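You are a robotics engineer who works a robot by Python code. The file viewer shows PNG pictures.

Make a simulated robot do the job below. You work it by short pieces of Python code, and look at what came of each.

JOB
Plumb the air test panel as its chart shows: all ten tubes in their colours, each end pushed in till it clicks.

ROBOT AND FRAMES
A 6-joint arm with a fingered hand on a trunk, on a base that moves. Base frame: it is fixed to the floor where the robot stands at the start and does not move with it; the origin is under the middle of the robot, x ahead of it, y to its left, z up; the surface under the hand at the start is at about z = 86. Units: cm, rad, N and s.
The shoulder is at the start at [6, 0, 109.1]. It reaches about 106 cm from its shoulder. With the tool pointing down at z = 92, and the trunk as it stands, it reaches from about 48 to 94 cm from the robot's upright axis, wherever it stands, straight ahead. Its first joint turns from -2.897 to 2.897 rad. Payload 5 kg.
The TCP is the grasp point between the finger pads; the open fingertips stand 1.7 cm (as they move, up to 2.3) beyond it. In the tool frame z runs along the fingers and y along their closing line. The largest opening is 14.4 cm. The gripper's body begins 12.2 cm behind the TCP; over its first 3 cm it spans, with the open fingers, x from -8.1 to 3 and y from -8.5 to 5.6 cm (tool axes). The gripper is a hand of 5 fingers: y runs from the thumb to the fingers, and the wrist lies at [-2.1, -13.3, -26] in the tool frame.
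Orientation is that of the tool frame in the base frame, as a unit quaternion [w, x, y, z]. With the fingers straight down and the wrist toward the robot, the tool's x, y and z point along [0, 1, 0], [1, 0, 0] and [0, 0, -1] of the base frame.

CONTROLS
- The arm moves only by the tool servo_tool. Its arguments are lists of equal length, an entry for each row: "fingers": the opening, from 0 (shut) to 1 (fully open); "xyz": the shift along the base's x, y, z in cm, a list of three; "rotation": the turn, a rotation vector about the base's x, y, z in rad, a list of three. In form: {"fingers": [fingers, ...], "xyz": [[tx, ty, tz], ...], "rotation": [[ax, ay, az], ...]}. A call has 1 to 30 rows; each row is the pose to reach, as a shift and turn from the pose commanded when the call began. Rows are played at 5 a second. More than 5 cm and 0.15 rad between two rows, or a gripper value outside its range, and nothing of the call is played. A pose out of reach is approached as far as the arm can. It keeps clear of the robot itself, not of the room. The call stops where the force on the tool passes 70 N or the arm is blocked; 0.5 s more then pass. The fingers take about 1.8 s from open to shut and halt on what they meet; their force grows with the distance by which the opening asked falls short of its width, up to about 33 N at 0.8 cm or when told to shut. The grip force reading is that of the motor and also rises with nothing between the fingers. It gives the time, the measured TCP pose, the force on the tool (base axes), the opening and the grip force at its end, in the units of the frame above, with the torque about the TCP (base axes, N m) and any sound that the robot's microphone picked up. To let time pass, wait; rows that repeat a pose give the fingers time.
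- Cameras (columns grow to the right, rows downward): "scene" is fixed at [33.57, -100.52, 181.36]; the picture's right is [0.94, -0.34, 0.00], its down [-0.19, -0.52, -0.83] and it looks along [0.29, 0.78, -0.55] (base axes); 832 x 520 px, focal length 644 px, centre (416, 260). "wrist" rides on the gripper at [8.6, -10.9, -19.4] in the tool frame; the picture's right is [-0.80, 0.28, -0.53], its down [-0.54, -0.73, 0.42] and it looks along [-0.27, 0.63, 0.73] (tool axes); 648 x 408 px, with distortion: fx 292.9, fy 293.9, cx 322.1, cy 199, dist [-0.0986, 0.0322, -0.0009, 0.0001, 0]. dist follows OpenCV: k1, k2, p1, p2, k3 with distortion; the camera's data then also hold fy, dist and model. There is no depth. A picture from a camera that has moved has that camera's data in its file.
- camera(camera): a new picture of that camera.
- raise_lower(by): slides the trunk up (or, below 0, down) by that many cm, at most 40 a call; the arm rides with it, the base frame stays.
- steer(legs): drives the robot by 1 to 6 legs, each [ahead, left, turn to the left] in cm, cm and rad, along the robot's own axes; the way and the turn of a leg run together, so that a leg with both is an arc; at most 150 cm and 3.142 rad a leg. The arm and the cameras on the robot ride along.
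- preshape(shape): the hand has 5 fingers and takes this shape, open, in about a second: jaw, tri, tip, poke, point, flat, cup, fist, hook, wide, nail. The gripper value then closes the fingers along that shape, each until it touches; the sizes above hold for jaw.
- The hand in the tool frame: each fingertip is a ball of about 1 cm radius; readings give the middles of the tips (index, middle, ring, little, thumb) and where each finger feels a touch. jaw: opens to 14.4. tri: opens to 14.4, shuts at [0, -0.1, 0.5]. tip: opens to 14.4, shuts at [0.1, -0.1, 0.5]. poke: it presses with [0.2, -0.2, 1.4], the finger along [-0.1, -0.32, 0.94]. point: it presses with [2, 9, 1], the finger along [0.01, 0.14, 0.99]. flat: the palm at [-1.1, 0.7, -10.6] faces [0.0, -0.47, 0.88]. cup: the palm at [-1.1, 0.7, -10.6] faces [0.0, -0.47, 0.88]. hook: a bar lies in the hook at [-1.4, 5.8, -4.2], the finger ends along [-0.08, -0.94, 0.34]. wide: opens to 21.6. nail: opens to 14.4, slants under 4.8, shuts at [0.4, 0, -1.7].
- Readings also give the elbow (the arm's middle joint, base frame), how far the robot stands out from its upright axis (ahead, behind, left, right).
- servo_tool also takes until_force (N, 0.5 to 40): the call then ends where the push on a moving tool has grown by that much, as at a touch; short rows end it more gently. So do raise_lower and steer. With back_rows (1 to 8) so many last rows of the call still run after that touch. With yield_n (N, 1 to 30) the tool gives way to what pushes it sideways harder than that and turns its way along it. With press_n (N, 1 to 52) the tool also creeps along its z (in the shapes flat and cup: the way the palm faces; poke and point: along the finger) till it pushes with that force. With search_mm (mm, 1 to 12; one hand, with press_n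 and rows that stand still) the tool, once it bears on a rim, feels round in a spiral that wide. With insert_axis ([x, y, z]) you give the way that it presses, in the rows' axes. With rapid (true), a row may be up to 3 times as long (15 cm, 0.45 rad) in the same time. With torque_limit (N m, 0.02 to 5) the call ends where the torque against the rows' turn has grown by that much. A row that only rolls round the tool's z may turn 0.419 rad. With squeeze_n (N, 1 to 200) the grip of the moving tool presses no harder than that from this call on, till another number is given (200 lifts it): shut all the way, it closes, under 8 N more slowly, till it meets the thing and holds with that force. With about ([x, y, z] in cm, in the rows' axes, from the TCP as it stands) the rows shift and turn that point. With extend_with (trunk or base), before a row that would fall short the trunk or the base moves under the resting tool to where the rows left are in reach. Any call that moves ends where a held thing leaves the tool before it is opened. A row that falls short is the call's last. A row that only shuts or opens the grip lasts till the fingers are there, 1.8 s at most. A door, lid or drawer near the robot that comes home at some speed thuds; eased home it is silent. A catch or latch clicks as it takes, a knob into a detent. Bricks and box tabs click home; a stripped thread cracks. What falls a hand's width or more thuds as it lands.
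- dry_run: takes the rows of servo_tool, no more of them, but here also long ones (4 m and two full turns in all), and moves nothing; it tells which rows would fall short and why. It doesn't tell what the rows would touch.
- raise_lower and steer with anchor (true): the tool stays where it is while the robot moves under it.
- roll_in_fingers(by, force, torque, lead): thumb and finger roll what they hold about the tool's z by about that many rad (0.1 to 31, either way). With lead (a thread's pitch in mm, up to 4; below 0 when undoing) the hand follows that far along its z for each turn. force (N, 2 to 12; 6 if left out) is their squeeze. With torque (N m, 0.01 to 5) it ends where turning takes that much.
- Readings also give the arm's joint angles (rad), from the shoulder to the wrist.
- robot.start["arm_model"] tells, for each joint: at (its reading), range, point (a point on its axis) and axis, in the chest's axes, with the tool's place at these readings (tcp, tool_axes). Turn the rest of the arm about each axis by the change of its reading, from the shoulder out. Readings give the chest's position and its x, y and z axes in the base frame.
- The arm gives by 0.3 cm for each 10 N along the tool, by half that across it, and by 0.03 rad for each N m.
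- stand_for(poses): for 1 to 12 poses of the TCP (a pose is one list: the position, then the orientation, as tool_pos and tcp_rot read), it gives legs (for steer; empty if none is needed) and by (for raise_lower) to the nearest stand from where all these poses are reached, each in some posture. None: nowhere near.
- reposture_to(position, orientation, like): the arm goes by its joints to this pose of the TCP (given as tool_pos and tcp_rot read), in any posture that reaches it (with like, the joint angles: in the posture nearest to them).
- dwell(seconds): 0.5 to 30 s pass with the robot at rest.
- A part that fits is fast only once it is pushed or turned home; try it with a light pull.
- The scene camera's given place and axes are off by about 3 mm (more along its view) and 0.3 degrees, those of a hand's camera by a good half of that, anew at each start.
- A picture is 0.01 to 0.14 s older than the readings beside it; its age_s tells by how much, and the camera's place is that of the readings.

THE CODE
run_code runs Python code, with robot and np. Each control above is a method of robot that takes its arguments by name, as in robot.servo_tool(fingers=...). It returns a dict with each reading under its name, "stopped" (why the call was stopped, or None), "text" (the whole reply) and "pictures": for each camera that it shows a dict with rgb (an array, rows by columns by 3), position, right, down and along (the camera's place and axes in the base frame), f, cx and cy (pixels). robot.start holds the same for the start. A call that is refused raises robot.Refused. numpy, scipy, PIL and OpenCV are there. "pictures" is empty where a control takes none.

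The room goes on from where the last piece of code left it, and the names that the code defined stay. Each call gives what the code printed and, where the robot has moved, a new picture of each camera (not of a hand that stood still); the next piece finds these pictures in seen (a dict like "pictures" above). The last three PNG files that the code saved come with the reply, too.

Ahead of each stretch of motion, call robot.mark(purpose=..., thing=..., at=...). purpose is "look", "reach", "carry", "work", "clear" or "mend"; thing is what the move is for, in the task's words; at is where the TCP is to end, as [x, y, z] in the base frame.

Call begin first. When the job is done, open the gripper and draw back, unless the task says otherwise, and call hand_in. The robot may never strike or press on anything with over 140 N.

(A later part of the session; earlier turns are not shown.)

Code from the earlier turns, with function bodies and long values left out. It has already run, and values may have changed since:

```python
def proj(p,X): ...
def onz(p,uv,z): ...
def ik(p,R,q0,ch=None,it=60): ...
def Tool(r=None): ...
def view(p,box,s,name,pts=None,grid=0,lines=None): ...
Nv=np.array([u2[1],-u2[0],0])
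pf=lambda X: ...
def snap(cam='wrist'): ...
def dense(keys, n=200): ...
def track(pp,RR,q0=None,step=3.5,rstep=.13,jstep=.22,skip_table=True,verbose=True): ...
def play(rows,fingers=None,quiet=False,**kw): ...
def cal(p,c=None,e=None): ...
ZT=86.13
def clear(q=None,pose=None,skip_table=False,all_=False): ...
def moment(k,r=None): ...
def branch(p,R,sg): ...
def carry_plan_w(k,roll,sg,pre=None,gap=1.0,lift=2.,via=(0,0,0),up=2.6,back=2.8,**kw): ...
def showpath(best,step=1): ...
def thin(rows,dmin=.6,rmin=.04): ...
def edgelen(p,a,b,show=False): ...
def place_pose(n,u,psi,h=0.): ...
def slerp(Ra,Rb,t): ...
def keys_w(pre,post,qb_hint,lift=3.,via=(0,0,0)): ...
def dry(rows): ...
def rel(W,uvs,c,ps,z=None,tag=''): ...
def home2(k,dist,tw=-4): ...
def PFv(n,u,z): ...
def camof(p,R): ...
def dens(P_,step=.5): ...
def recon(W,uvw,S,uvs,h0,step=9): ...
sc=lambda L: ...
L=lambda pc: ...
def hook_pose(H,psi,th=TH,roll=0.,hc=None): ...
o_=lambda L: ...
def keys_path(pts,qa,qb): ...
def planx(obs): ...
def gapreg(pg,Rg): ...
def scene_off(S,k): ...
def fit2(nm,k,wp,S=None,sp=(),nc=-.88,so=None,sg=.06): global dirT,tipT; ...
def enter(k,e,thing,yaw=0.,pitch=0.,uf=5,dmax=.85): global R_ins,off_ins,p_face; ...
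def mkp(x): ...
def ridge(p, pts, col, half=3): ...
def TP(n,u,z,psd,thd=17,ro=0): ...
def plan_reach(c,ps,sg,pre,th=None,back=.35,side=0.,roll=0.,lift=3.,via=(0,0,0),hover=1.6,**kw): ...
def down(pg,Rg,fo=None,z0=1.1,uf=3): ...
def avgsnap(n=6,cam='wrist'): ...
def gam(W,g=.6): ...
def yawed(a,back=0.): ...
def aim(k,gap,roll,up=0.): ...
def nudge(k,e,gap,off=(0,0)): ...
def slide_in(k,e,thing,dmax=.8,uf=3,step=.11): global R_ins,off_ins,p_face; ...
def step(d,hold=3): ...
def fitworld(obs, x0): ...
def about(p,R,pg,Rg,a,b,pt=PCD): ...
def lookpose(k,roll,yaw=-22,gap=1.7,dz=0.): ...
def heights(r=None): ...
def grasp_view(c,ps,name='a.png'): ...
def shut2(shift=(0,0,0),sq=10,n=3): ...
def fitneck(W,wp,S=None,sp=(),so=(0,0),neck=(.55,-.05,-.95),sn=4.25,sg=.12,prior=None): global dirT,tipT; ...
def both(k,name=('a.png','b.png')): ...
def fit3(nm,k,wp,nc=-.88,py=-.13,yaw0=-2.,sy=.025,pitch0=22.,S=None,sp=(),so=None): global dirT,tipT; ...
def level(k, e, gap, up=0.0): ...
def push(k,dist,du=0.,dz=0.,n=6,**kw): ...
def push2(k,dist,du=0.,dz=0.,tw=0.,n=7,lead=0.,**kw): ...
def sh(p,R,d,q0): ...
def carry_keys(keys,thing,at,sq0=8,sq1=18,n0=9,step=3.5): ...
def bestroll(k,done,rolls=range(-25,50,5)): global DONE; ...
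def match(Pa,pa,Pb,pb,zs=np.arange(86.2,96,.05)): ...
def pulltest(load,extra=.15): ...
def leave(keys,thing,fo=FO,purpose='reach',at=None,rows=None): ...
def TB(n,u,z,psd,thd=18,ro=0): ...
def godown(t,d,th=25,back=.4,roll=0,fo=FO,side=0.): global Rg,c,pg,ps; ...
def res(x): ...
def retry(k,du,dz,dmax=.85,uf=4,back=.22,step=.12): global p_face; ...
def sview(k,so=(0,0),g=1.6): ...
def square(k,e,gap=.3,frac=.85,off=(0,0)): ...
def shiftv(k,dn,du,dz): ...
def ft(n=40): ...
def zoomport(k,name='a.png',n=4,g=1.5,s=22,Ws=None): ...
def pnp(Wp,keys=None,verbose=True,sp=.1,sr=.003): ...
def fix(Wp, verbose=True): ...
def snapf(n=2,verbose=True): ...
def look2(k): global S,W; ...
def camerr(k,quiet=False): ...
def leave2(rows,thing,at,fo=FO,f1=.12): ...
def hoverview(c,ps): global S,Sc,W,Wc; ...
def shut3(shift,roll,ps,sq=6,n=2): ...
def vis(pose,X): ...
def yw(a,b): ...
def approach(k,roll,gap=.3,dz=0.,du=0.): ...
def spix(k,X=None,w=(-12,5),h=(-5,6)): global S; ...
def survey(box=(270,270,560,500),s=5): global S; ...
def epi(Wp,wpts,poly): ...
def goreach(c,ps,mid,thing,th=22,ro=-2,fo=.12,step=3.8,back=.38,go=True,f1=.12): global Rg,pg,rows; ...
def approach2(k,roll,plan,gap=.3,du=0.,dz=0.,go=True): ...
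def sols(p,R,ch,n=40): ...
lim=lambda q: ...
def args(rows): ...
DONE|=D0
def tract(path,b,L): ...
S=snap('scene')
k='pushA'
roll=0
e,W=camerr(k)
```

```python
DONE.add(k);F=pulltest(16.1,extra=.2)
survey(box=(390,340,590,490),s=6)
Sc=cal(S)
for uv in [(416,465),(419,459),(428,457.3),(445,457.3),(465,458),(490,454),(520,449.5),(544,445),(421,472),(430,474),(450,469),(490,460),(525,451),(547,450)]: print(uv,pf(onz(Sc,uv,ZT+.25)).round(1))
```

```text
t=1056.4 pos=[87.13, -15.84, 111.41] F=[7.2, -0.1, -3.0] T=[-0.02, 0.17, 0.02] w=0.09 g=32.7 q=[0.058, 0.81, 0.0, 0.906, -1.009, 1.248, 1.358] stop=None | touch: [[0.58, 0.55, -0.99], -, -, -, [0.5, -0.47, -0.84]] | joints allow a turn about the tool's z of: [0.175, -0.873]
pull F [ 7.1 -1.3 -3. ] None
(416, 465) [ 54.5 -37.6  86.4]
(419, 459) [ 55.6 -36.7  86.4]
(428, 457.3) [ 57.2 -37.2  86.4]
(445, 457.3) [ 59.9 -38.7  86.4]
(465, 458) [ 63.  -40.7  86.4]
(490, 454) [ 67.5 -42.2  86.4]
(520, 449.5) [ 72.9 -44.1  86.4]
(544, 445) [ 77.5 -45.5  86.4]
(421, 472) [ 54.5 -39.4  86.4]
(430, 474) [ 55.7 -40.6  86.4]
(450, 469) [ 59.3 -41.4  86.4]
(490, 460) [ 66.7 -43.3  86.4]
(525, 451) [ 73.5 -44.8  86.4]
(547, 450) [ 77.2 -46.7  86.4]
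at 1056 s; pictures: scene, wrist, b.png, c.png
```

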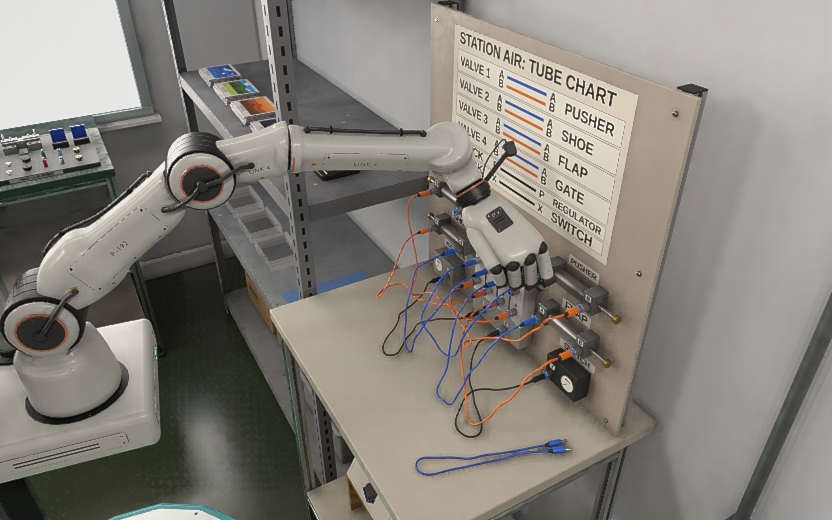

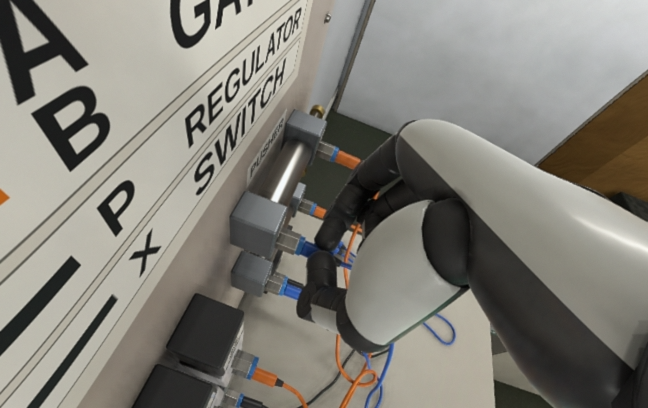

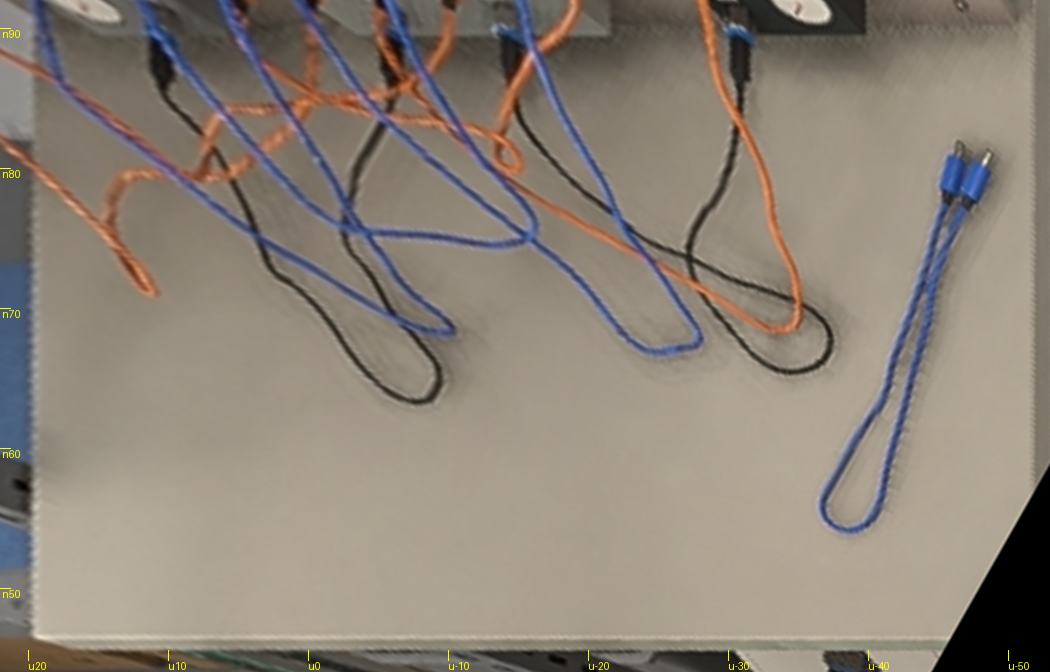

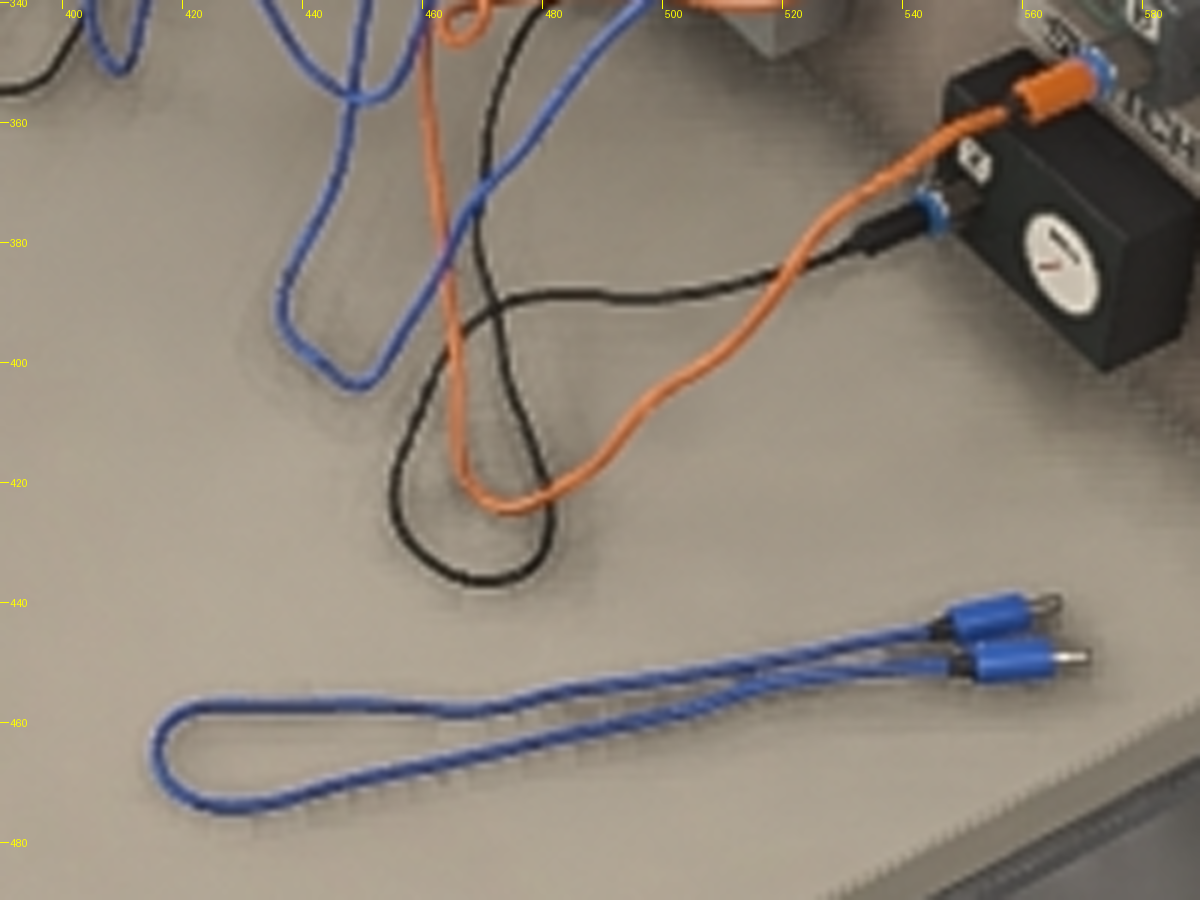

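```python
def tract2(path,b,L,obst=((65.3,-34.5),(66,-36.5),(68,-37.5))):
    b=np.array(b,float);m=99;h=0
    for a,c_ in zip(path[:-1],path[1:]):
        for s in np.linspace(0,1,30):
            x=np.array(a)*(1-s)+np.array(c_)*s;v=b-x;n=np.linalg.norm(v)
            if n>L:b=x+v*L/n;h=np.degrees(np.arctan2(v[1],v[0]))+9.5
            for o in obst:
                w=b+2.4*v/n-x;tt=np.clip((np.array(o)-x)@w/(w@w),0,1);m=min(m,np.linalg.norm(x+tt*w-o))
    return b.round(1),round(h),round(n,1),round(m,1)
for path in ([(57,-41),(44,-36),(34,-28),(34,-18),(42,-9),(50,-4)],[(57,-41),(44,-37),(34,-31),(32,-22),(40,-12),(51,-5)],[(57,-41),(44,-38),(35,-32),(35,-22),(42,-12),(52,-4)],[(57,-41),(44,-38),(36,-32),(37,-20),(43,-10),(52,-2)]):
    print(path,'B',tract2(path,(78.9,-47.7),22.5),'A',tract2(path,(79.4,-46.2),30))
for x in [(57,-41,87.15,-3),(44,-38,89.5,-10),(35,-32,90,-22),(35,-22,90,-38),(42,-12,90,-55),(52,-4,87.6,-68)]:
    q,e=ik(*TB(*x,7),np.array([.3,.7,0,1.6,-1,1.4,2.3]));print(x,q.round(2),round(e,3),clear(q,skip_table=True,all_=True)[:2])
```

```text
[(57, -41), (44, -36), (34, -28), (34, -18), (42, -9), (50, -4)] B (array([ 47.4, -26.4]), -87, np.float64(22.7), np.float64(6.3)) A (array([ 55.3, -33.5]), -70, np.float64(30.1), np.float64(4.9))
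[(57, -41), (44, -37), (34, -31), (32, -22), (40, -12), (51, -5)] B (array([ 47.4, -27.2]), -90, np.float64(22.8), np.float64(6.6)) A (array([ 55.4, -34.7]), -72, np.float64(30.2), np.float64(5.4))
[(57, -41), (44, -38), (35, -32), (35, -22), (42, -12), (52, -4)] B (array([ 48.8, -26.3]), -89, np.float64(22.8), np.float64(6.6)) A (array([ 56.4, -33.7]), -72, np.float64(30.2), np.float64(5.6))
[(57, -41), (44, -38), (36, -32), (37, -20), (43, -10), (52, -2)] B (array([ 49. , -24.3]), -88, np.float64(22.8), np.float64(6.6)) A (array([ 56.2, -31.7]), -72, np.float64(30.2), np.float64(5.6))
(57, -41, 87.15, -3) [ 0.32  0.72  0.    1.71 -1.26  0.81  1.97] 0.0 [(1.3, 'table:thb2'), (7.4, 'lockout:kn4')]
(44, -38, 89.5, -10) [ 0.37  0.46  0.    2.12 -1.37  0.78  2.2 ] 0.0 [(4.0, 'table:thb2'), (5.9, 'lockout:pip')]
(35, -32, 90, -22) [ 0.32  0.3   0.    2.37 -1.33  0.87  2.39] 0.0 [(10.0, 'table:thb2'), (12.6, 'lockout:pip')]
(35, -22, 90, -38) [ 0.06  0.31  0.    2.35 -1.04  1.11  2.51] 0.0 [(9.0, 'table:thb2'), (23.8, 'lockout:pip')]
(42, -12, 90, -55) [-0.15  0.49  0.    2.05 -0.79  1.41  2.58] 0.0 [(4.2, 'table:thb2'), (19.1, 'post:wrist')]
(52, -4, 87.6, -68) [-0.25  0.78  0.    1.6  -0.69  1.68  2.63] 0.0 [(1.7, 'table:thb2'), (13.2, 'board:wrist')]
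at 1056 s; pictures: none, as the robot has not moved
```

```python
p,R=Tool();zt=R[:,2]
ph,Rh=TB(57.2,-41.0,90.0,-2,7)
keys=[(p,R),(p-1.3*zt-.4*Nv,R),(p-2.8*zt-2.6*Nv,R),TP(71.5,-32.5,117,5,18),TP(61.5,-38.5,106,0,12),(ph+[0,0,4],Rh),(ph,Rh)]
rows,info=track(*dense(keys),step=3.8)
assert info['ok'] and info['clear'][0]>.5
r=leave2(rows,'right leg of the last blue tube',ph,fo=.09,f1=.12)
W=snap();Wc=cal(W);S=snap('scene');Sc=cal(S)
view(W,(200,160,440,340),5,'a.png',{'PB':proj(Wc,PFv(57.2,-41,ZT+.25))},20)
view(S,(390,420,490,500),11,'b.png',{'PB':proj(Sc,PFv(57.2,-41,ZT+.25))},10)
```

```text
{'ok': True, 'n': 15, 'lim': 0.84, 'minj6': 0.82, 'clear': (1.0, 'pushA:idx'), 'qend': array([ 0.32,  0.67,  0.  ,  1.72, -1.22,  0.82,  1.89])}
t=1062.8 pos=[62.41, -31.25, 88.34] F=[0.1, 0.6, 0.3] T=[0.01, 0.0, 0.01] w=1.4 g=0.0 q=[0.321, 0.658, 0.0, 1.74, -1.23, 0.817, 1.911] stop=None | joints allow a turn about the tool's z of: [2.793, -0.698]
at 1063 s; pictures: scene, wrist, a.png, b.png
```

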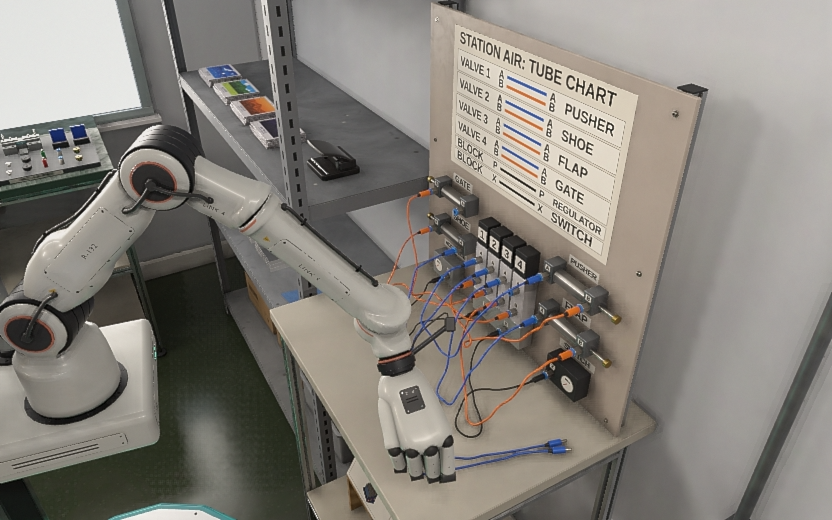

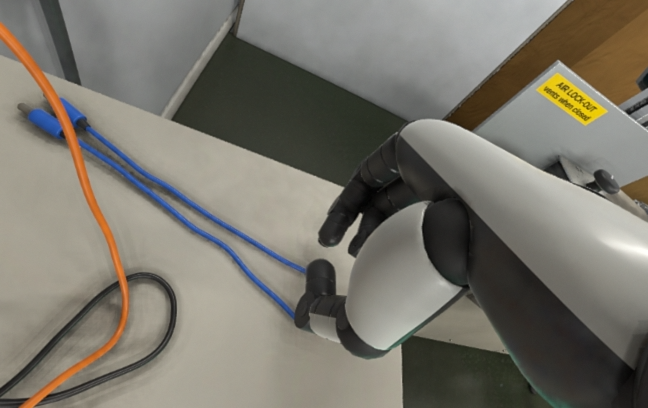

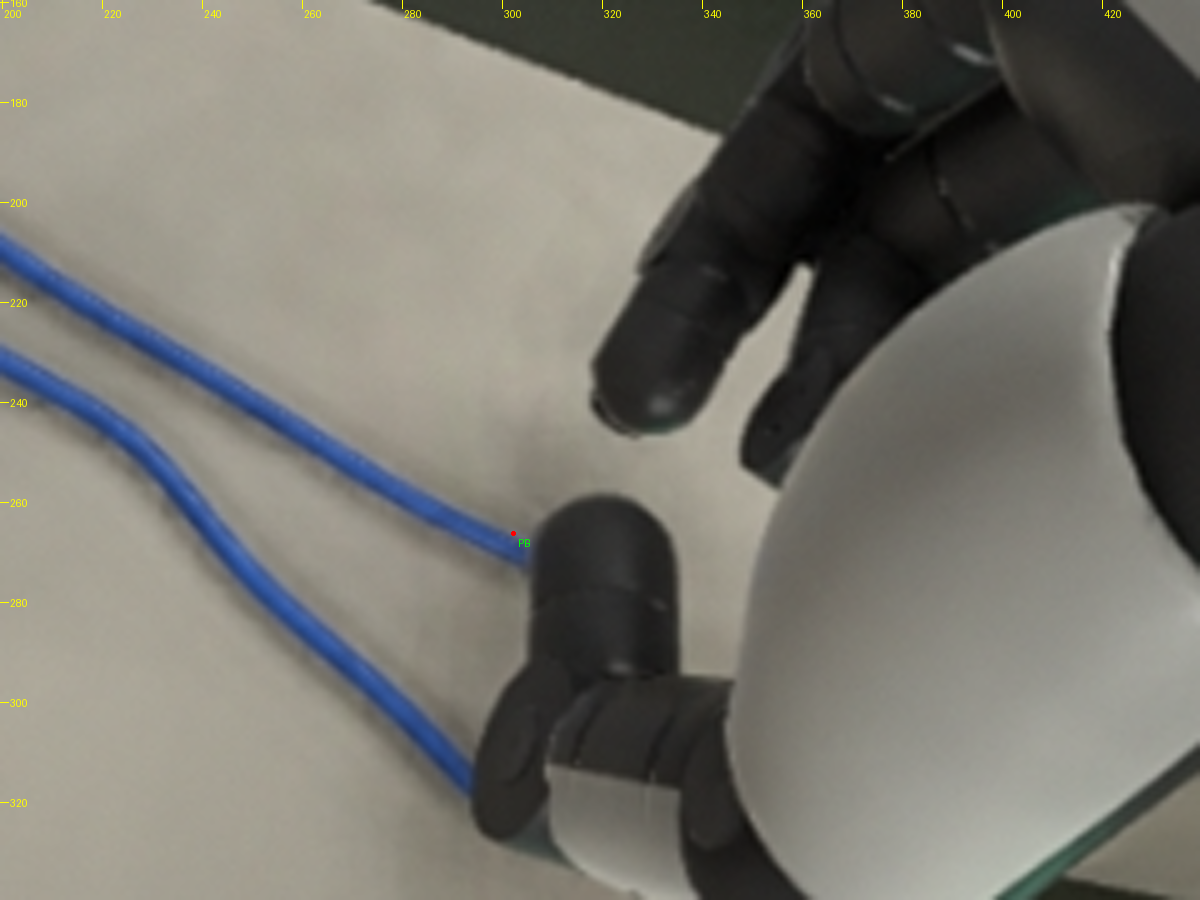

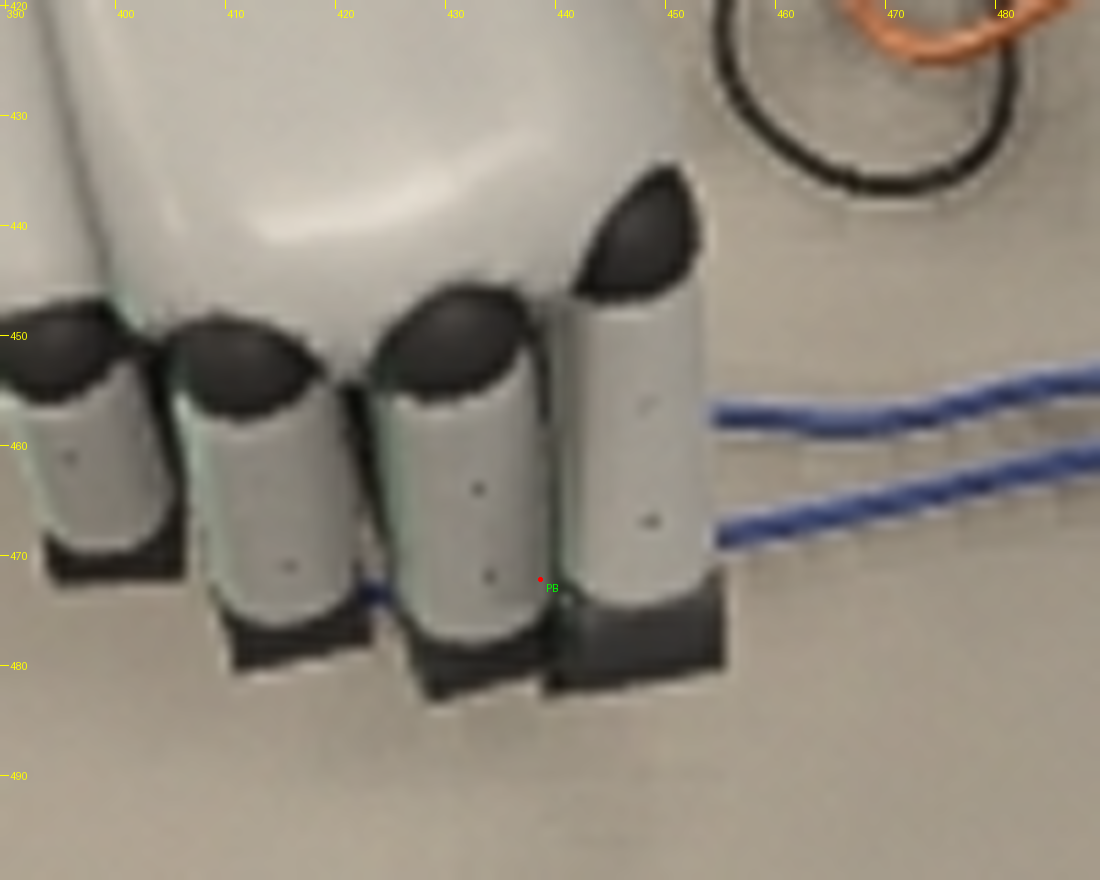

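```python
pg,Rg=TB(57.2,-40.88,87.15,-2,7)
robot.mark(purpose='reach',thing='right leg of the last blue tube',at=pg.tolist())
r=down(pg,Rg,fo=.09,uf=2.5,z0=1.4)
robot.mark(purpose='work',thing='pinch the blue tube',at=Tool()[0].tolist())
r=shut2(sq=12,n=3)
W=snap();view(W,(240,205,380,320),8,'a.png',None,10)
```

```text
t=1065.6 pos=[62.44, -31.25, 85.35] F=[0.3, -0.3, 0.9] T=[-0.03, -0.01, 0.03] w=1.44 g=0.0 q=[0.319, 0.717, 0.0, 1.73, -1.274, 0.787, 1.986] stop=stopped in row 9: the force on the tool changed by as much as was asked; the commanded pose now lies on the row's line, as far along as the tool got | touch: [[0.29, 1.69, -0.6], -, -, -, -] | joints allow a turn about the tool's z of: [2.793, -0.698] | stopped in row 9: the force on the tool changed by as much as was asked; the commanded pose now lies on the row's line, as far along as the tool got
ball heights [0.84, 1.07]
t=1067.1 pos=[62.48, -31.29, 85.37] F=[0.8, 0.2, 3.1] T=[0.0, -0.01, -0.03] w=0.02 g=11.8 q=[0.319, 0.719, 0.0, 1.728, -1.274, 0.787, 1.986] stop=None | mean force: [-0.03, -0.07, 3.83] | touch: [[0.4, 0.74, -0.57], -, -, -, [-0.22, -0.12, -0.7]] | joints allow a turn about the tool's z of: [2.793, -0.698]
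[[0.57, 0.74, -1.53], [-1.17, -0.6, -6.8], [-3.58, -1.03, -8.01], [-5.09, -1.23, -8.88], [0.33, -1.07, -1.8]]
at 1067 s; pictures: scene, wrist, a.png
```

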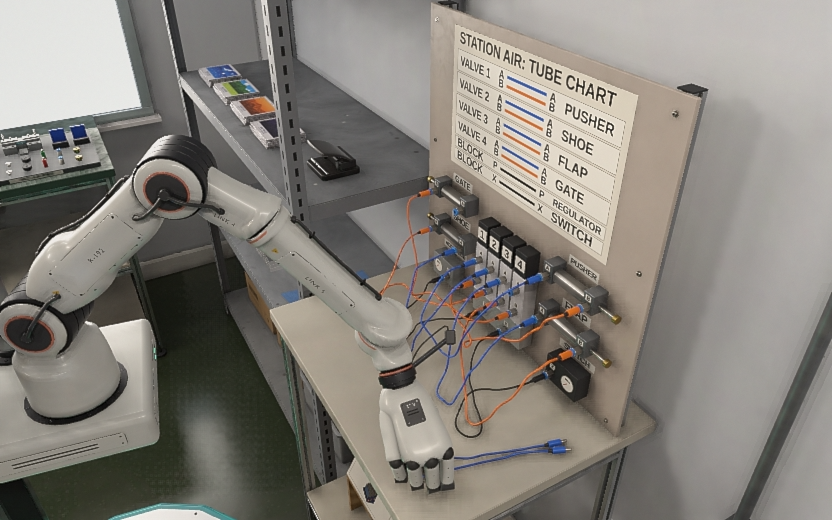

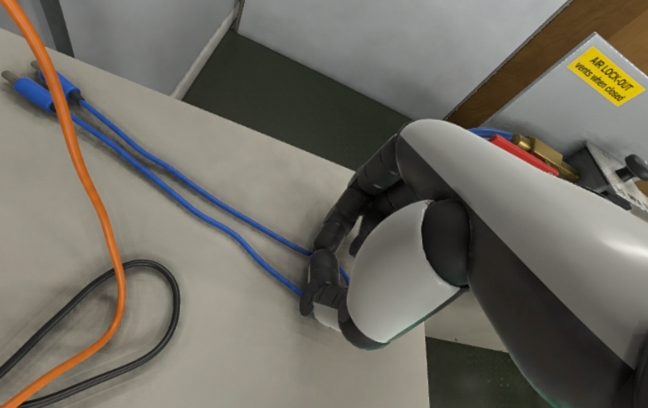

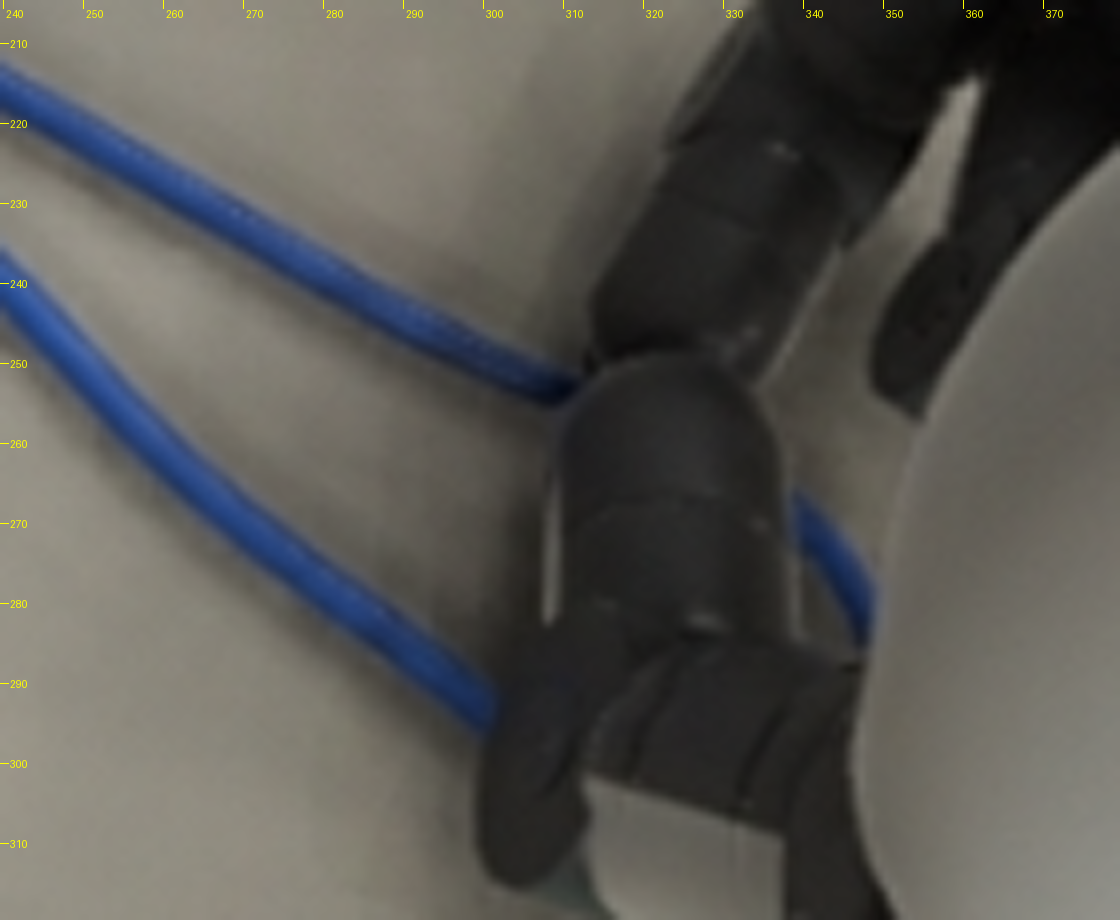

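```python
p,R=Tool()
keys=[(p,R),(p+[-.3,0,1.2],R),TB(53,-40,89.5,-4,7),TB(45,-37.5,90,-11,7),TB(38.5,-31.5,90.3,-23,7),TB(39,-22,90.3,-40,7),TB(44.5,-13.5,90,-56,7)]
rows,info=track(*dense(keys),step=2.8)
assert info['ok'] and info['clear'][0]>.8
robot.mark(purpose='carry',thing='draw the last blue tube to the free table front',at=keys[-1][0].tolist())
r=play(rows,0.0)
survey(box=(290,330,510,500),s=5)
```

```text
{'ok': True, 'n': 18, 'lim': 0.3, 'minj6': 0.79, 'clear': (1.2, 'table:thb2'), 'qend': array([-0.12,  0.54,  0.  ,  1.96, -0.81,  1.46,  2.54])}
t=1071.3 pos=[45.75, -5.96, 88.2] F=[0.1, -0.6, -0.4] T=[-0.06, 0.01, -0.01] w=0.02 g=5.3 q=[-0.127, 0.545, 0.0, 1.955, -0.812, 1.456, 2.539] stop=None | joints allow a turn about the tool's z of: [1.047, -1.571]
at 1072 s; pictures: scene, wrist, b.png, c.png
```

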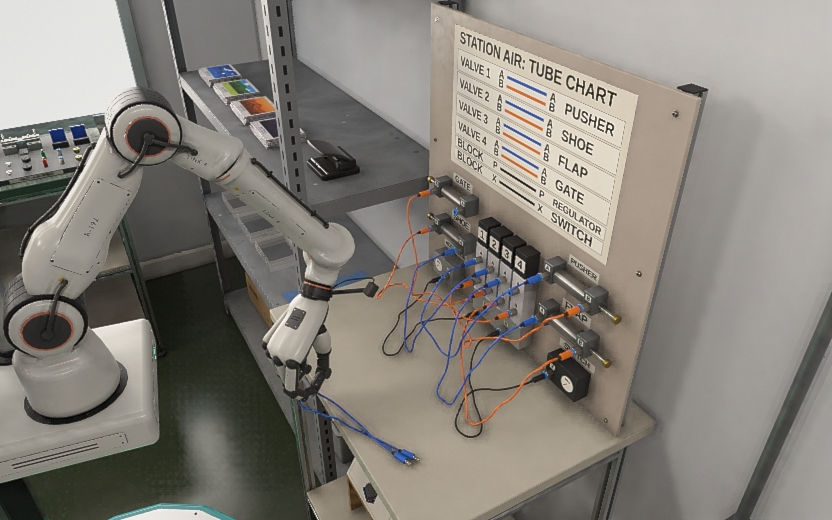

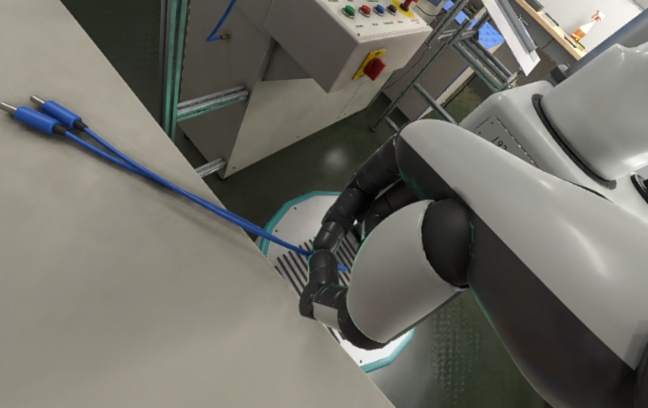

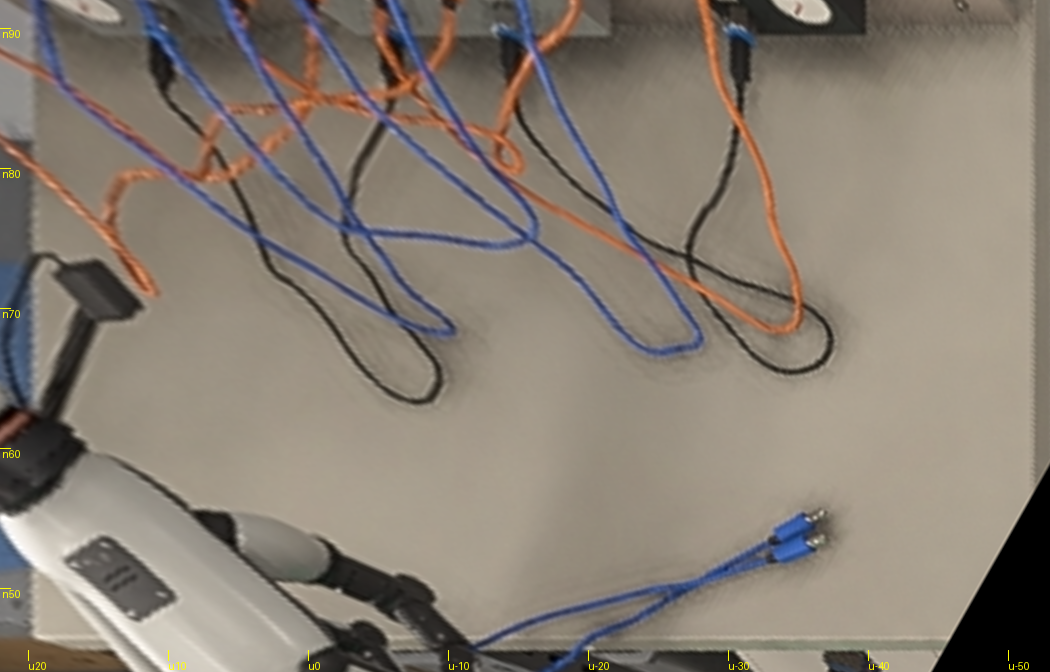

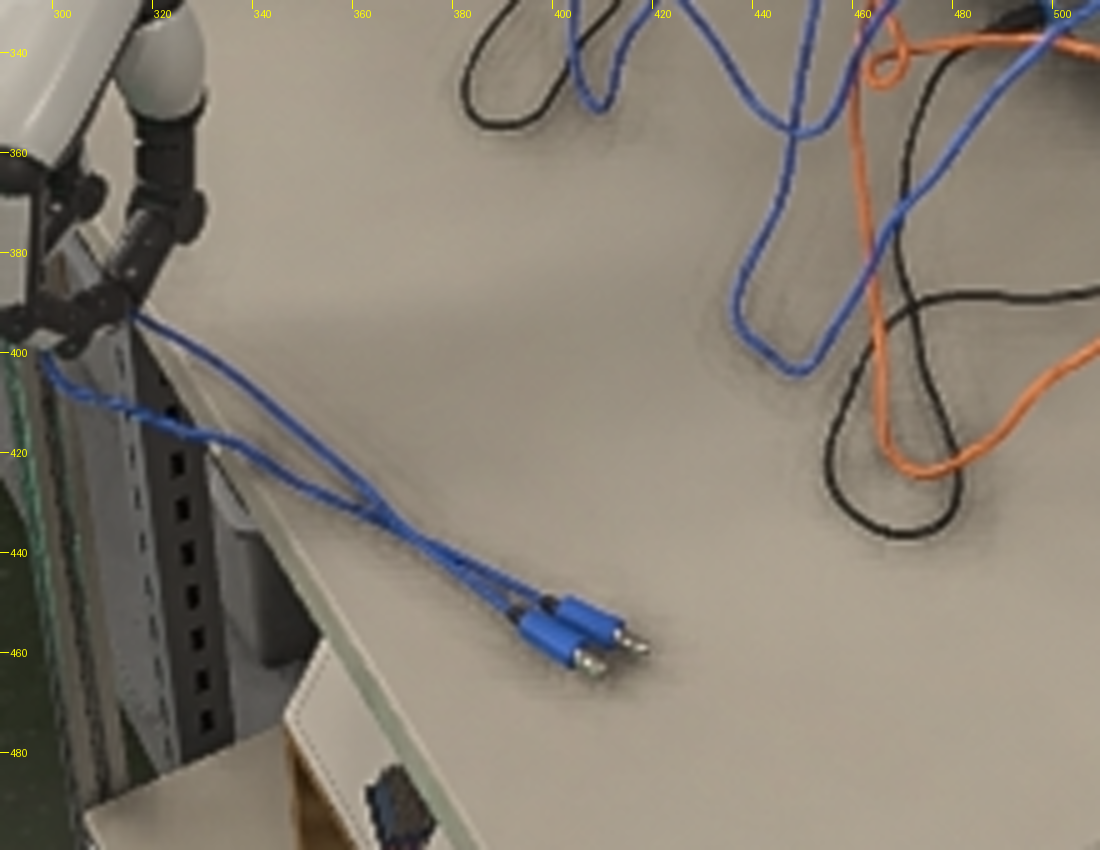

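```python
p,R=Tool()
keys=[(p,R),TB(46,-13.2,92,-58,7),TB(51.5,-12.3,92.5,-70,7),TB(55.5,-11.8,91.3,-78,7),TB(55,-11.2,89.8,-78,7),TB(53,-10.4,88.3,-74,7),TB(51.3,-9.8,87.6,-70,7)]
rows,info=track(*dense(keys),step=2.0)
assert info['ok'] and info['clear'][0]>.8
robot.mark(purpose='carry',thing='lay the last blue tube on the table',at=keys[-1][0].tolist())
r=play(rows,0.0)
survey(box=(290,330,510,500),s=5)
```

```text
{'ok': True, 'n': 12, 'lim': 0.41, 'minj6': 1.46, 'clear': (1.7, 'table:thb2'), 'qend': array([-0.15,  0.77,  0.  ,  1.61, -0.72,  1.66,  2.59])}
t=1075.2 pos=[51.93, -1.11, 85.51] F=[-0.3, 0.5, -0.2] T=[0.0, -0.04, 0.01] w=0.02 g=5.1 q=[-0.147, 0.768, 0.0, 1.623, -0.716, 1.646, 2.599] stop=None | joints allow a turn about the tool's z of: [0.698, -2.618]
at 1075 s; pictures: scene, wrist, b.png, c.png
```

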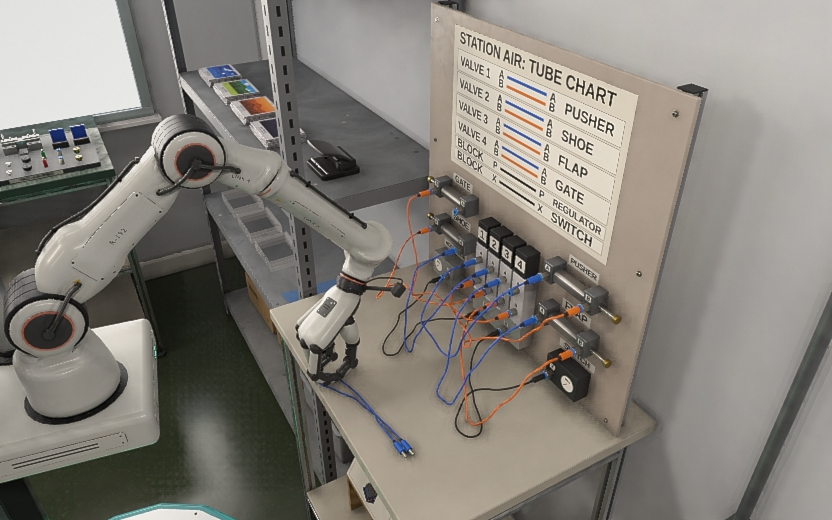

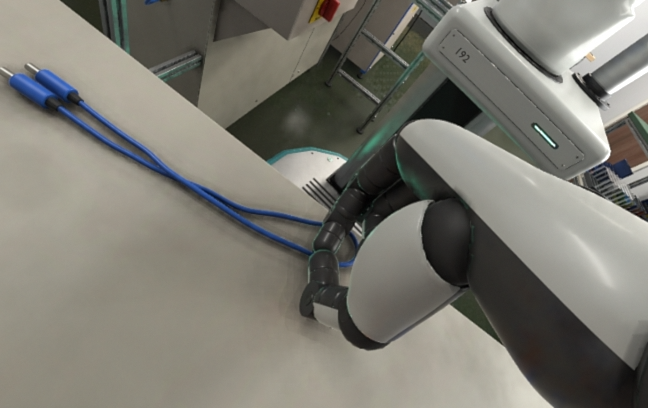

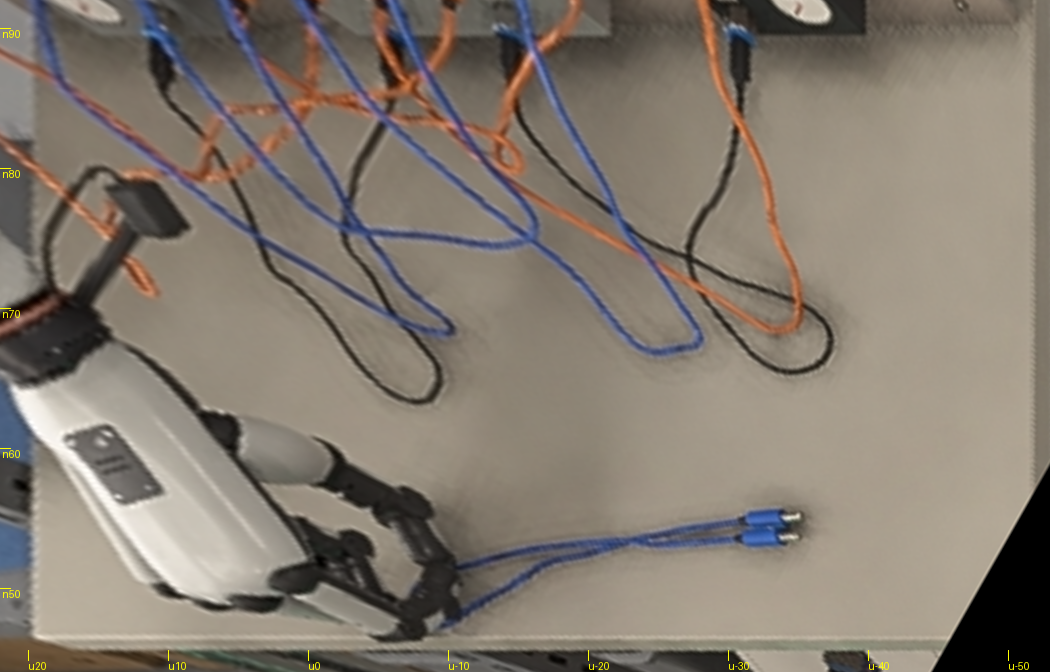

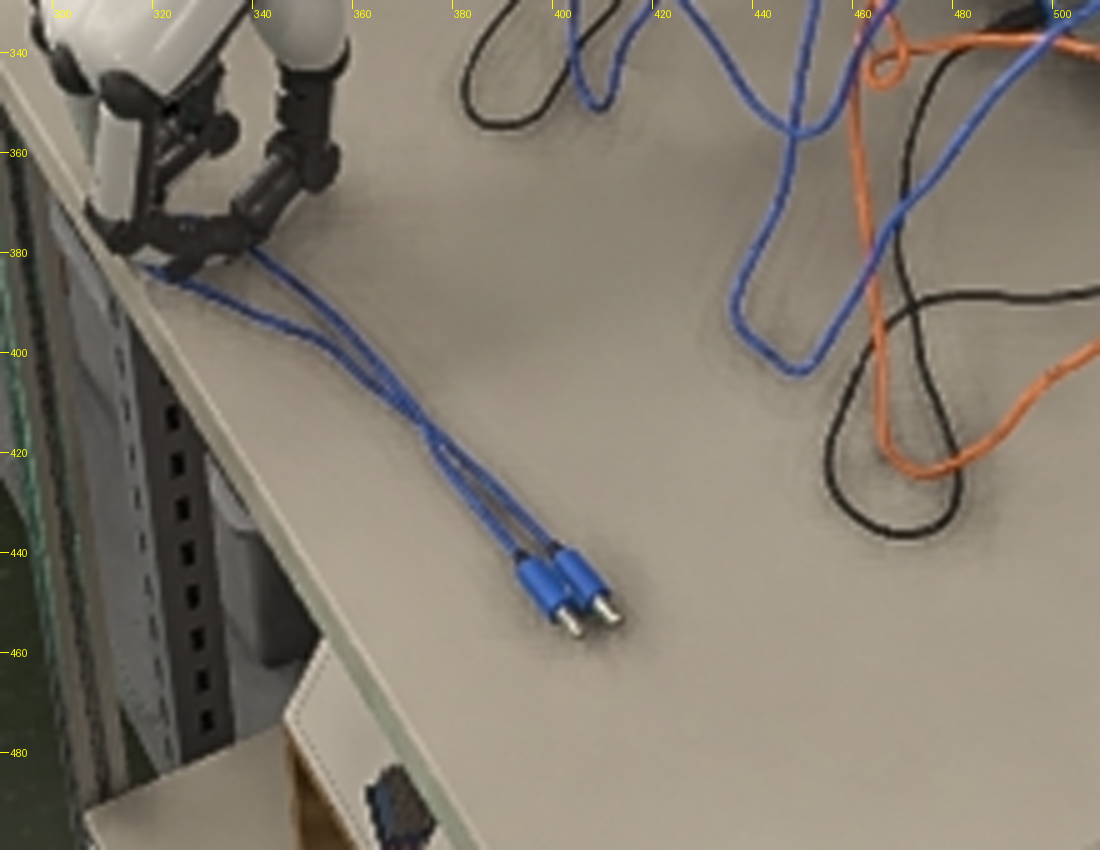

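```python
p,R=Tool()
keys=[(p,R),TB(52.2,-8.6,87.7,-42,7),TB(52.8,-6,87.7,-8,7),TB(52.8,-2.5,88.2,20,7),TB(52.5,0,88.6,28,7)]
rows,info=track(*dense(keys),step=2.0,rstep=.12)
assert info['ok'] and info['clear'][0]>.8
robot.mark(purpose='work',thing='open the bend of the last blue tube to part its ends',at=keys[-1][0].tolist())
r=play(rows,0.0)
survey(box=(290,320,470,480),s=6)
```

```text
{'ok': True, 'n': 17, 'lim': 0.31, 'minj6': 0.83, 'clear': (1.4, 'table:thb2'), 'qend': array([-0.46,  0.41,  0.  ,  2.25, -1.37,  0.83,  2.36])}
t=1079.1 pos=[51.48, 8.5, 86.57] F=[0.2, -0.6, -0.1] T=[0.0, 0.02, -0.01] w=0.02 g=5.1 q=[-0.466, 0.407, 0.0, 2.253, -1.365, 0.833, 2.358] stop=None | joints allow a turn about the tool's z of: [2.443, -0.873]
at 1079 s; pictures: scene, wrist, b.png, c.png
```

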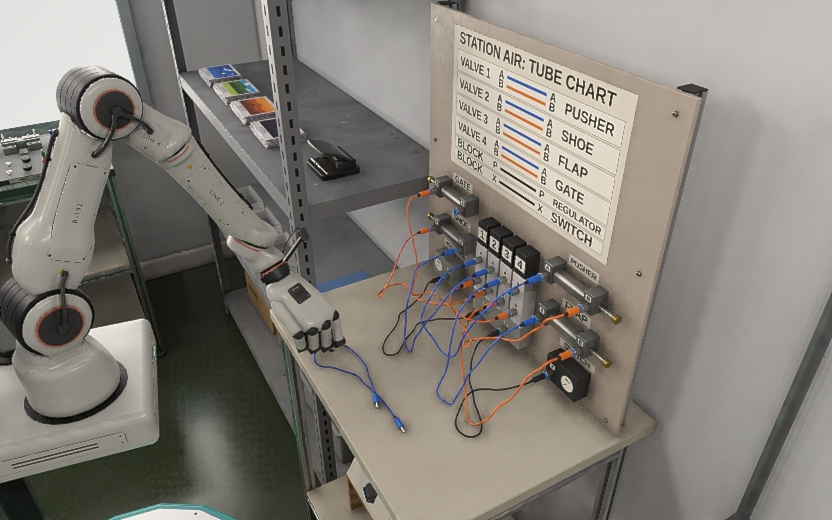

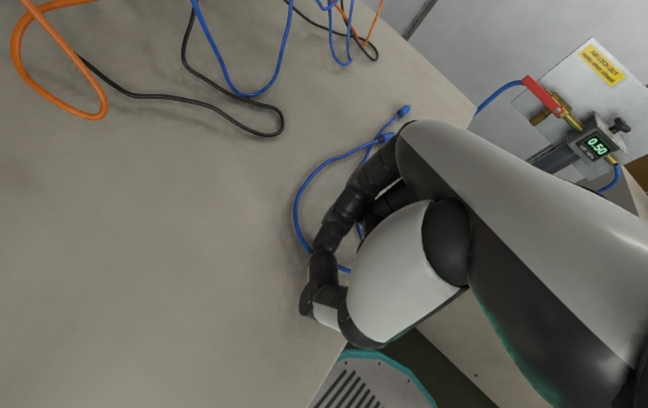

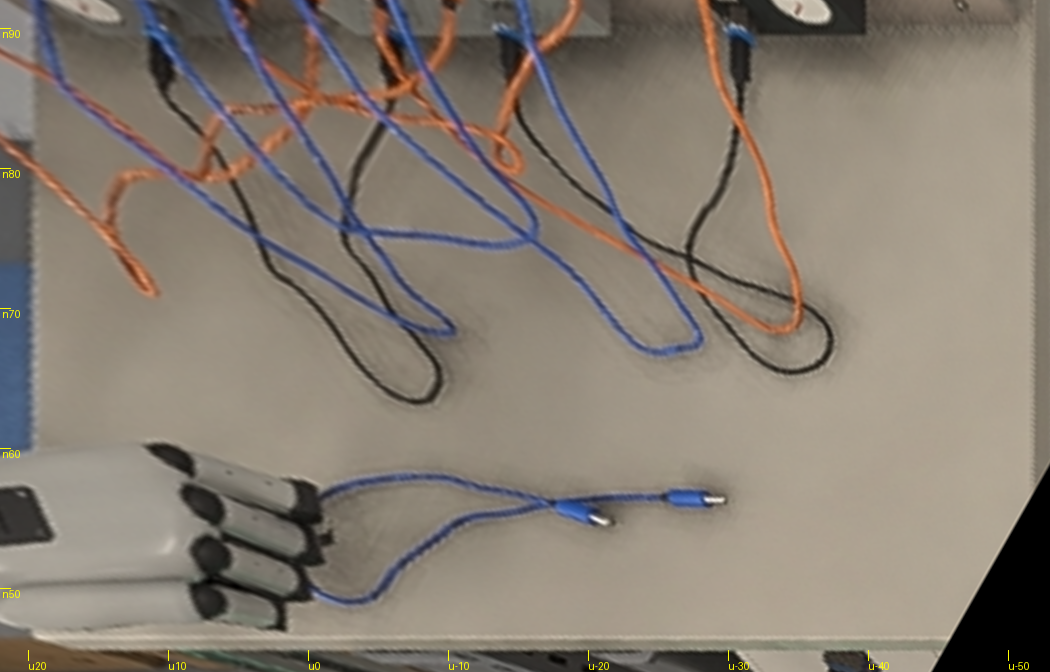

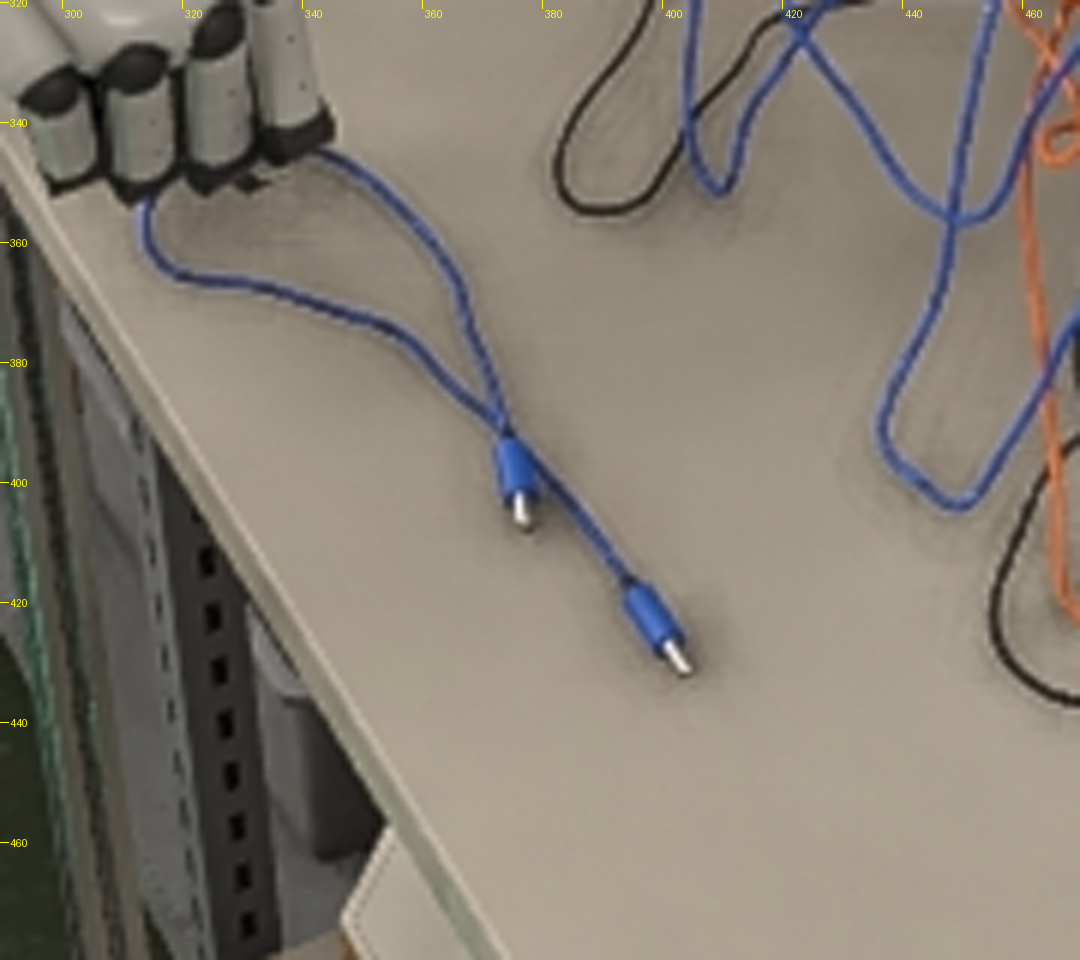

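```python
p,R=Tool()
keys=[(p,R),TB(52.5,2.2,91,37,12),TB(52.2,5.2,92.2,47,15),TB(51.8,8,91,54,13),TB(51.5,9.3,87.9,55,8)]
rows,info=track(*dense(keys),step=1.8,rstep=.12)
assert info['ok'] and info['clear'][0]>.8
robot.mark(purpose='work',thing='part the ends of the last blue tube',at=keys[-1][0].tolist())
r=play(rows,0.0)
survey(box=(270,290,450,460),s=6)
```

```text
{'ok': True, 'n': 10, 'lim': 0.13, 'minj6': 0.59, 'clear': (2.0, 'table:thb2'), 'qend': array([-0.6 ,  0.37,  0.  ,  2.36, -1.68,  0.64,  2.49])}
t=1081.6 pos=[49.03, 17.48, 85.95] F=[0.2, -0.7, -1.2] T=[0.04, -0.02, 0.02] w=0.02 g=5.2 q=[-0.602, 0.37, 0.0, 2.358, -1.679, 0.644, 2.491] stop=None | joints allow a turn about the tool's z of: [2.793, -0.524]
at 1082 s; pictures: scene, wrist, b.png, c.png
```

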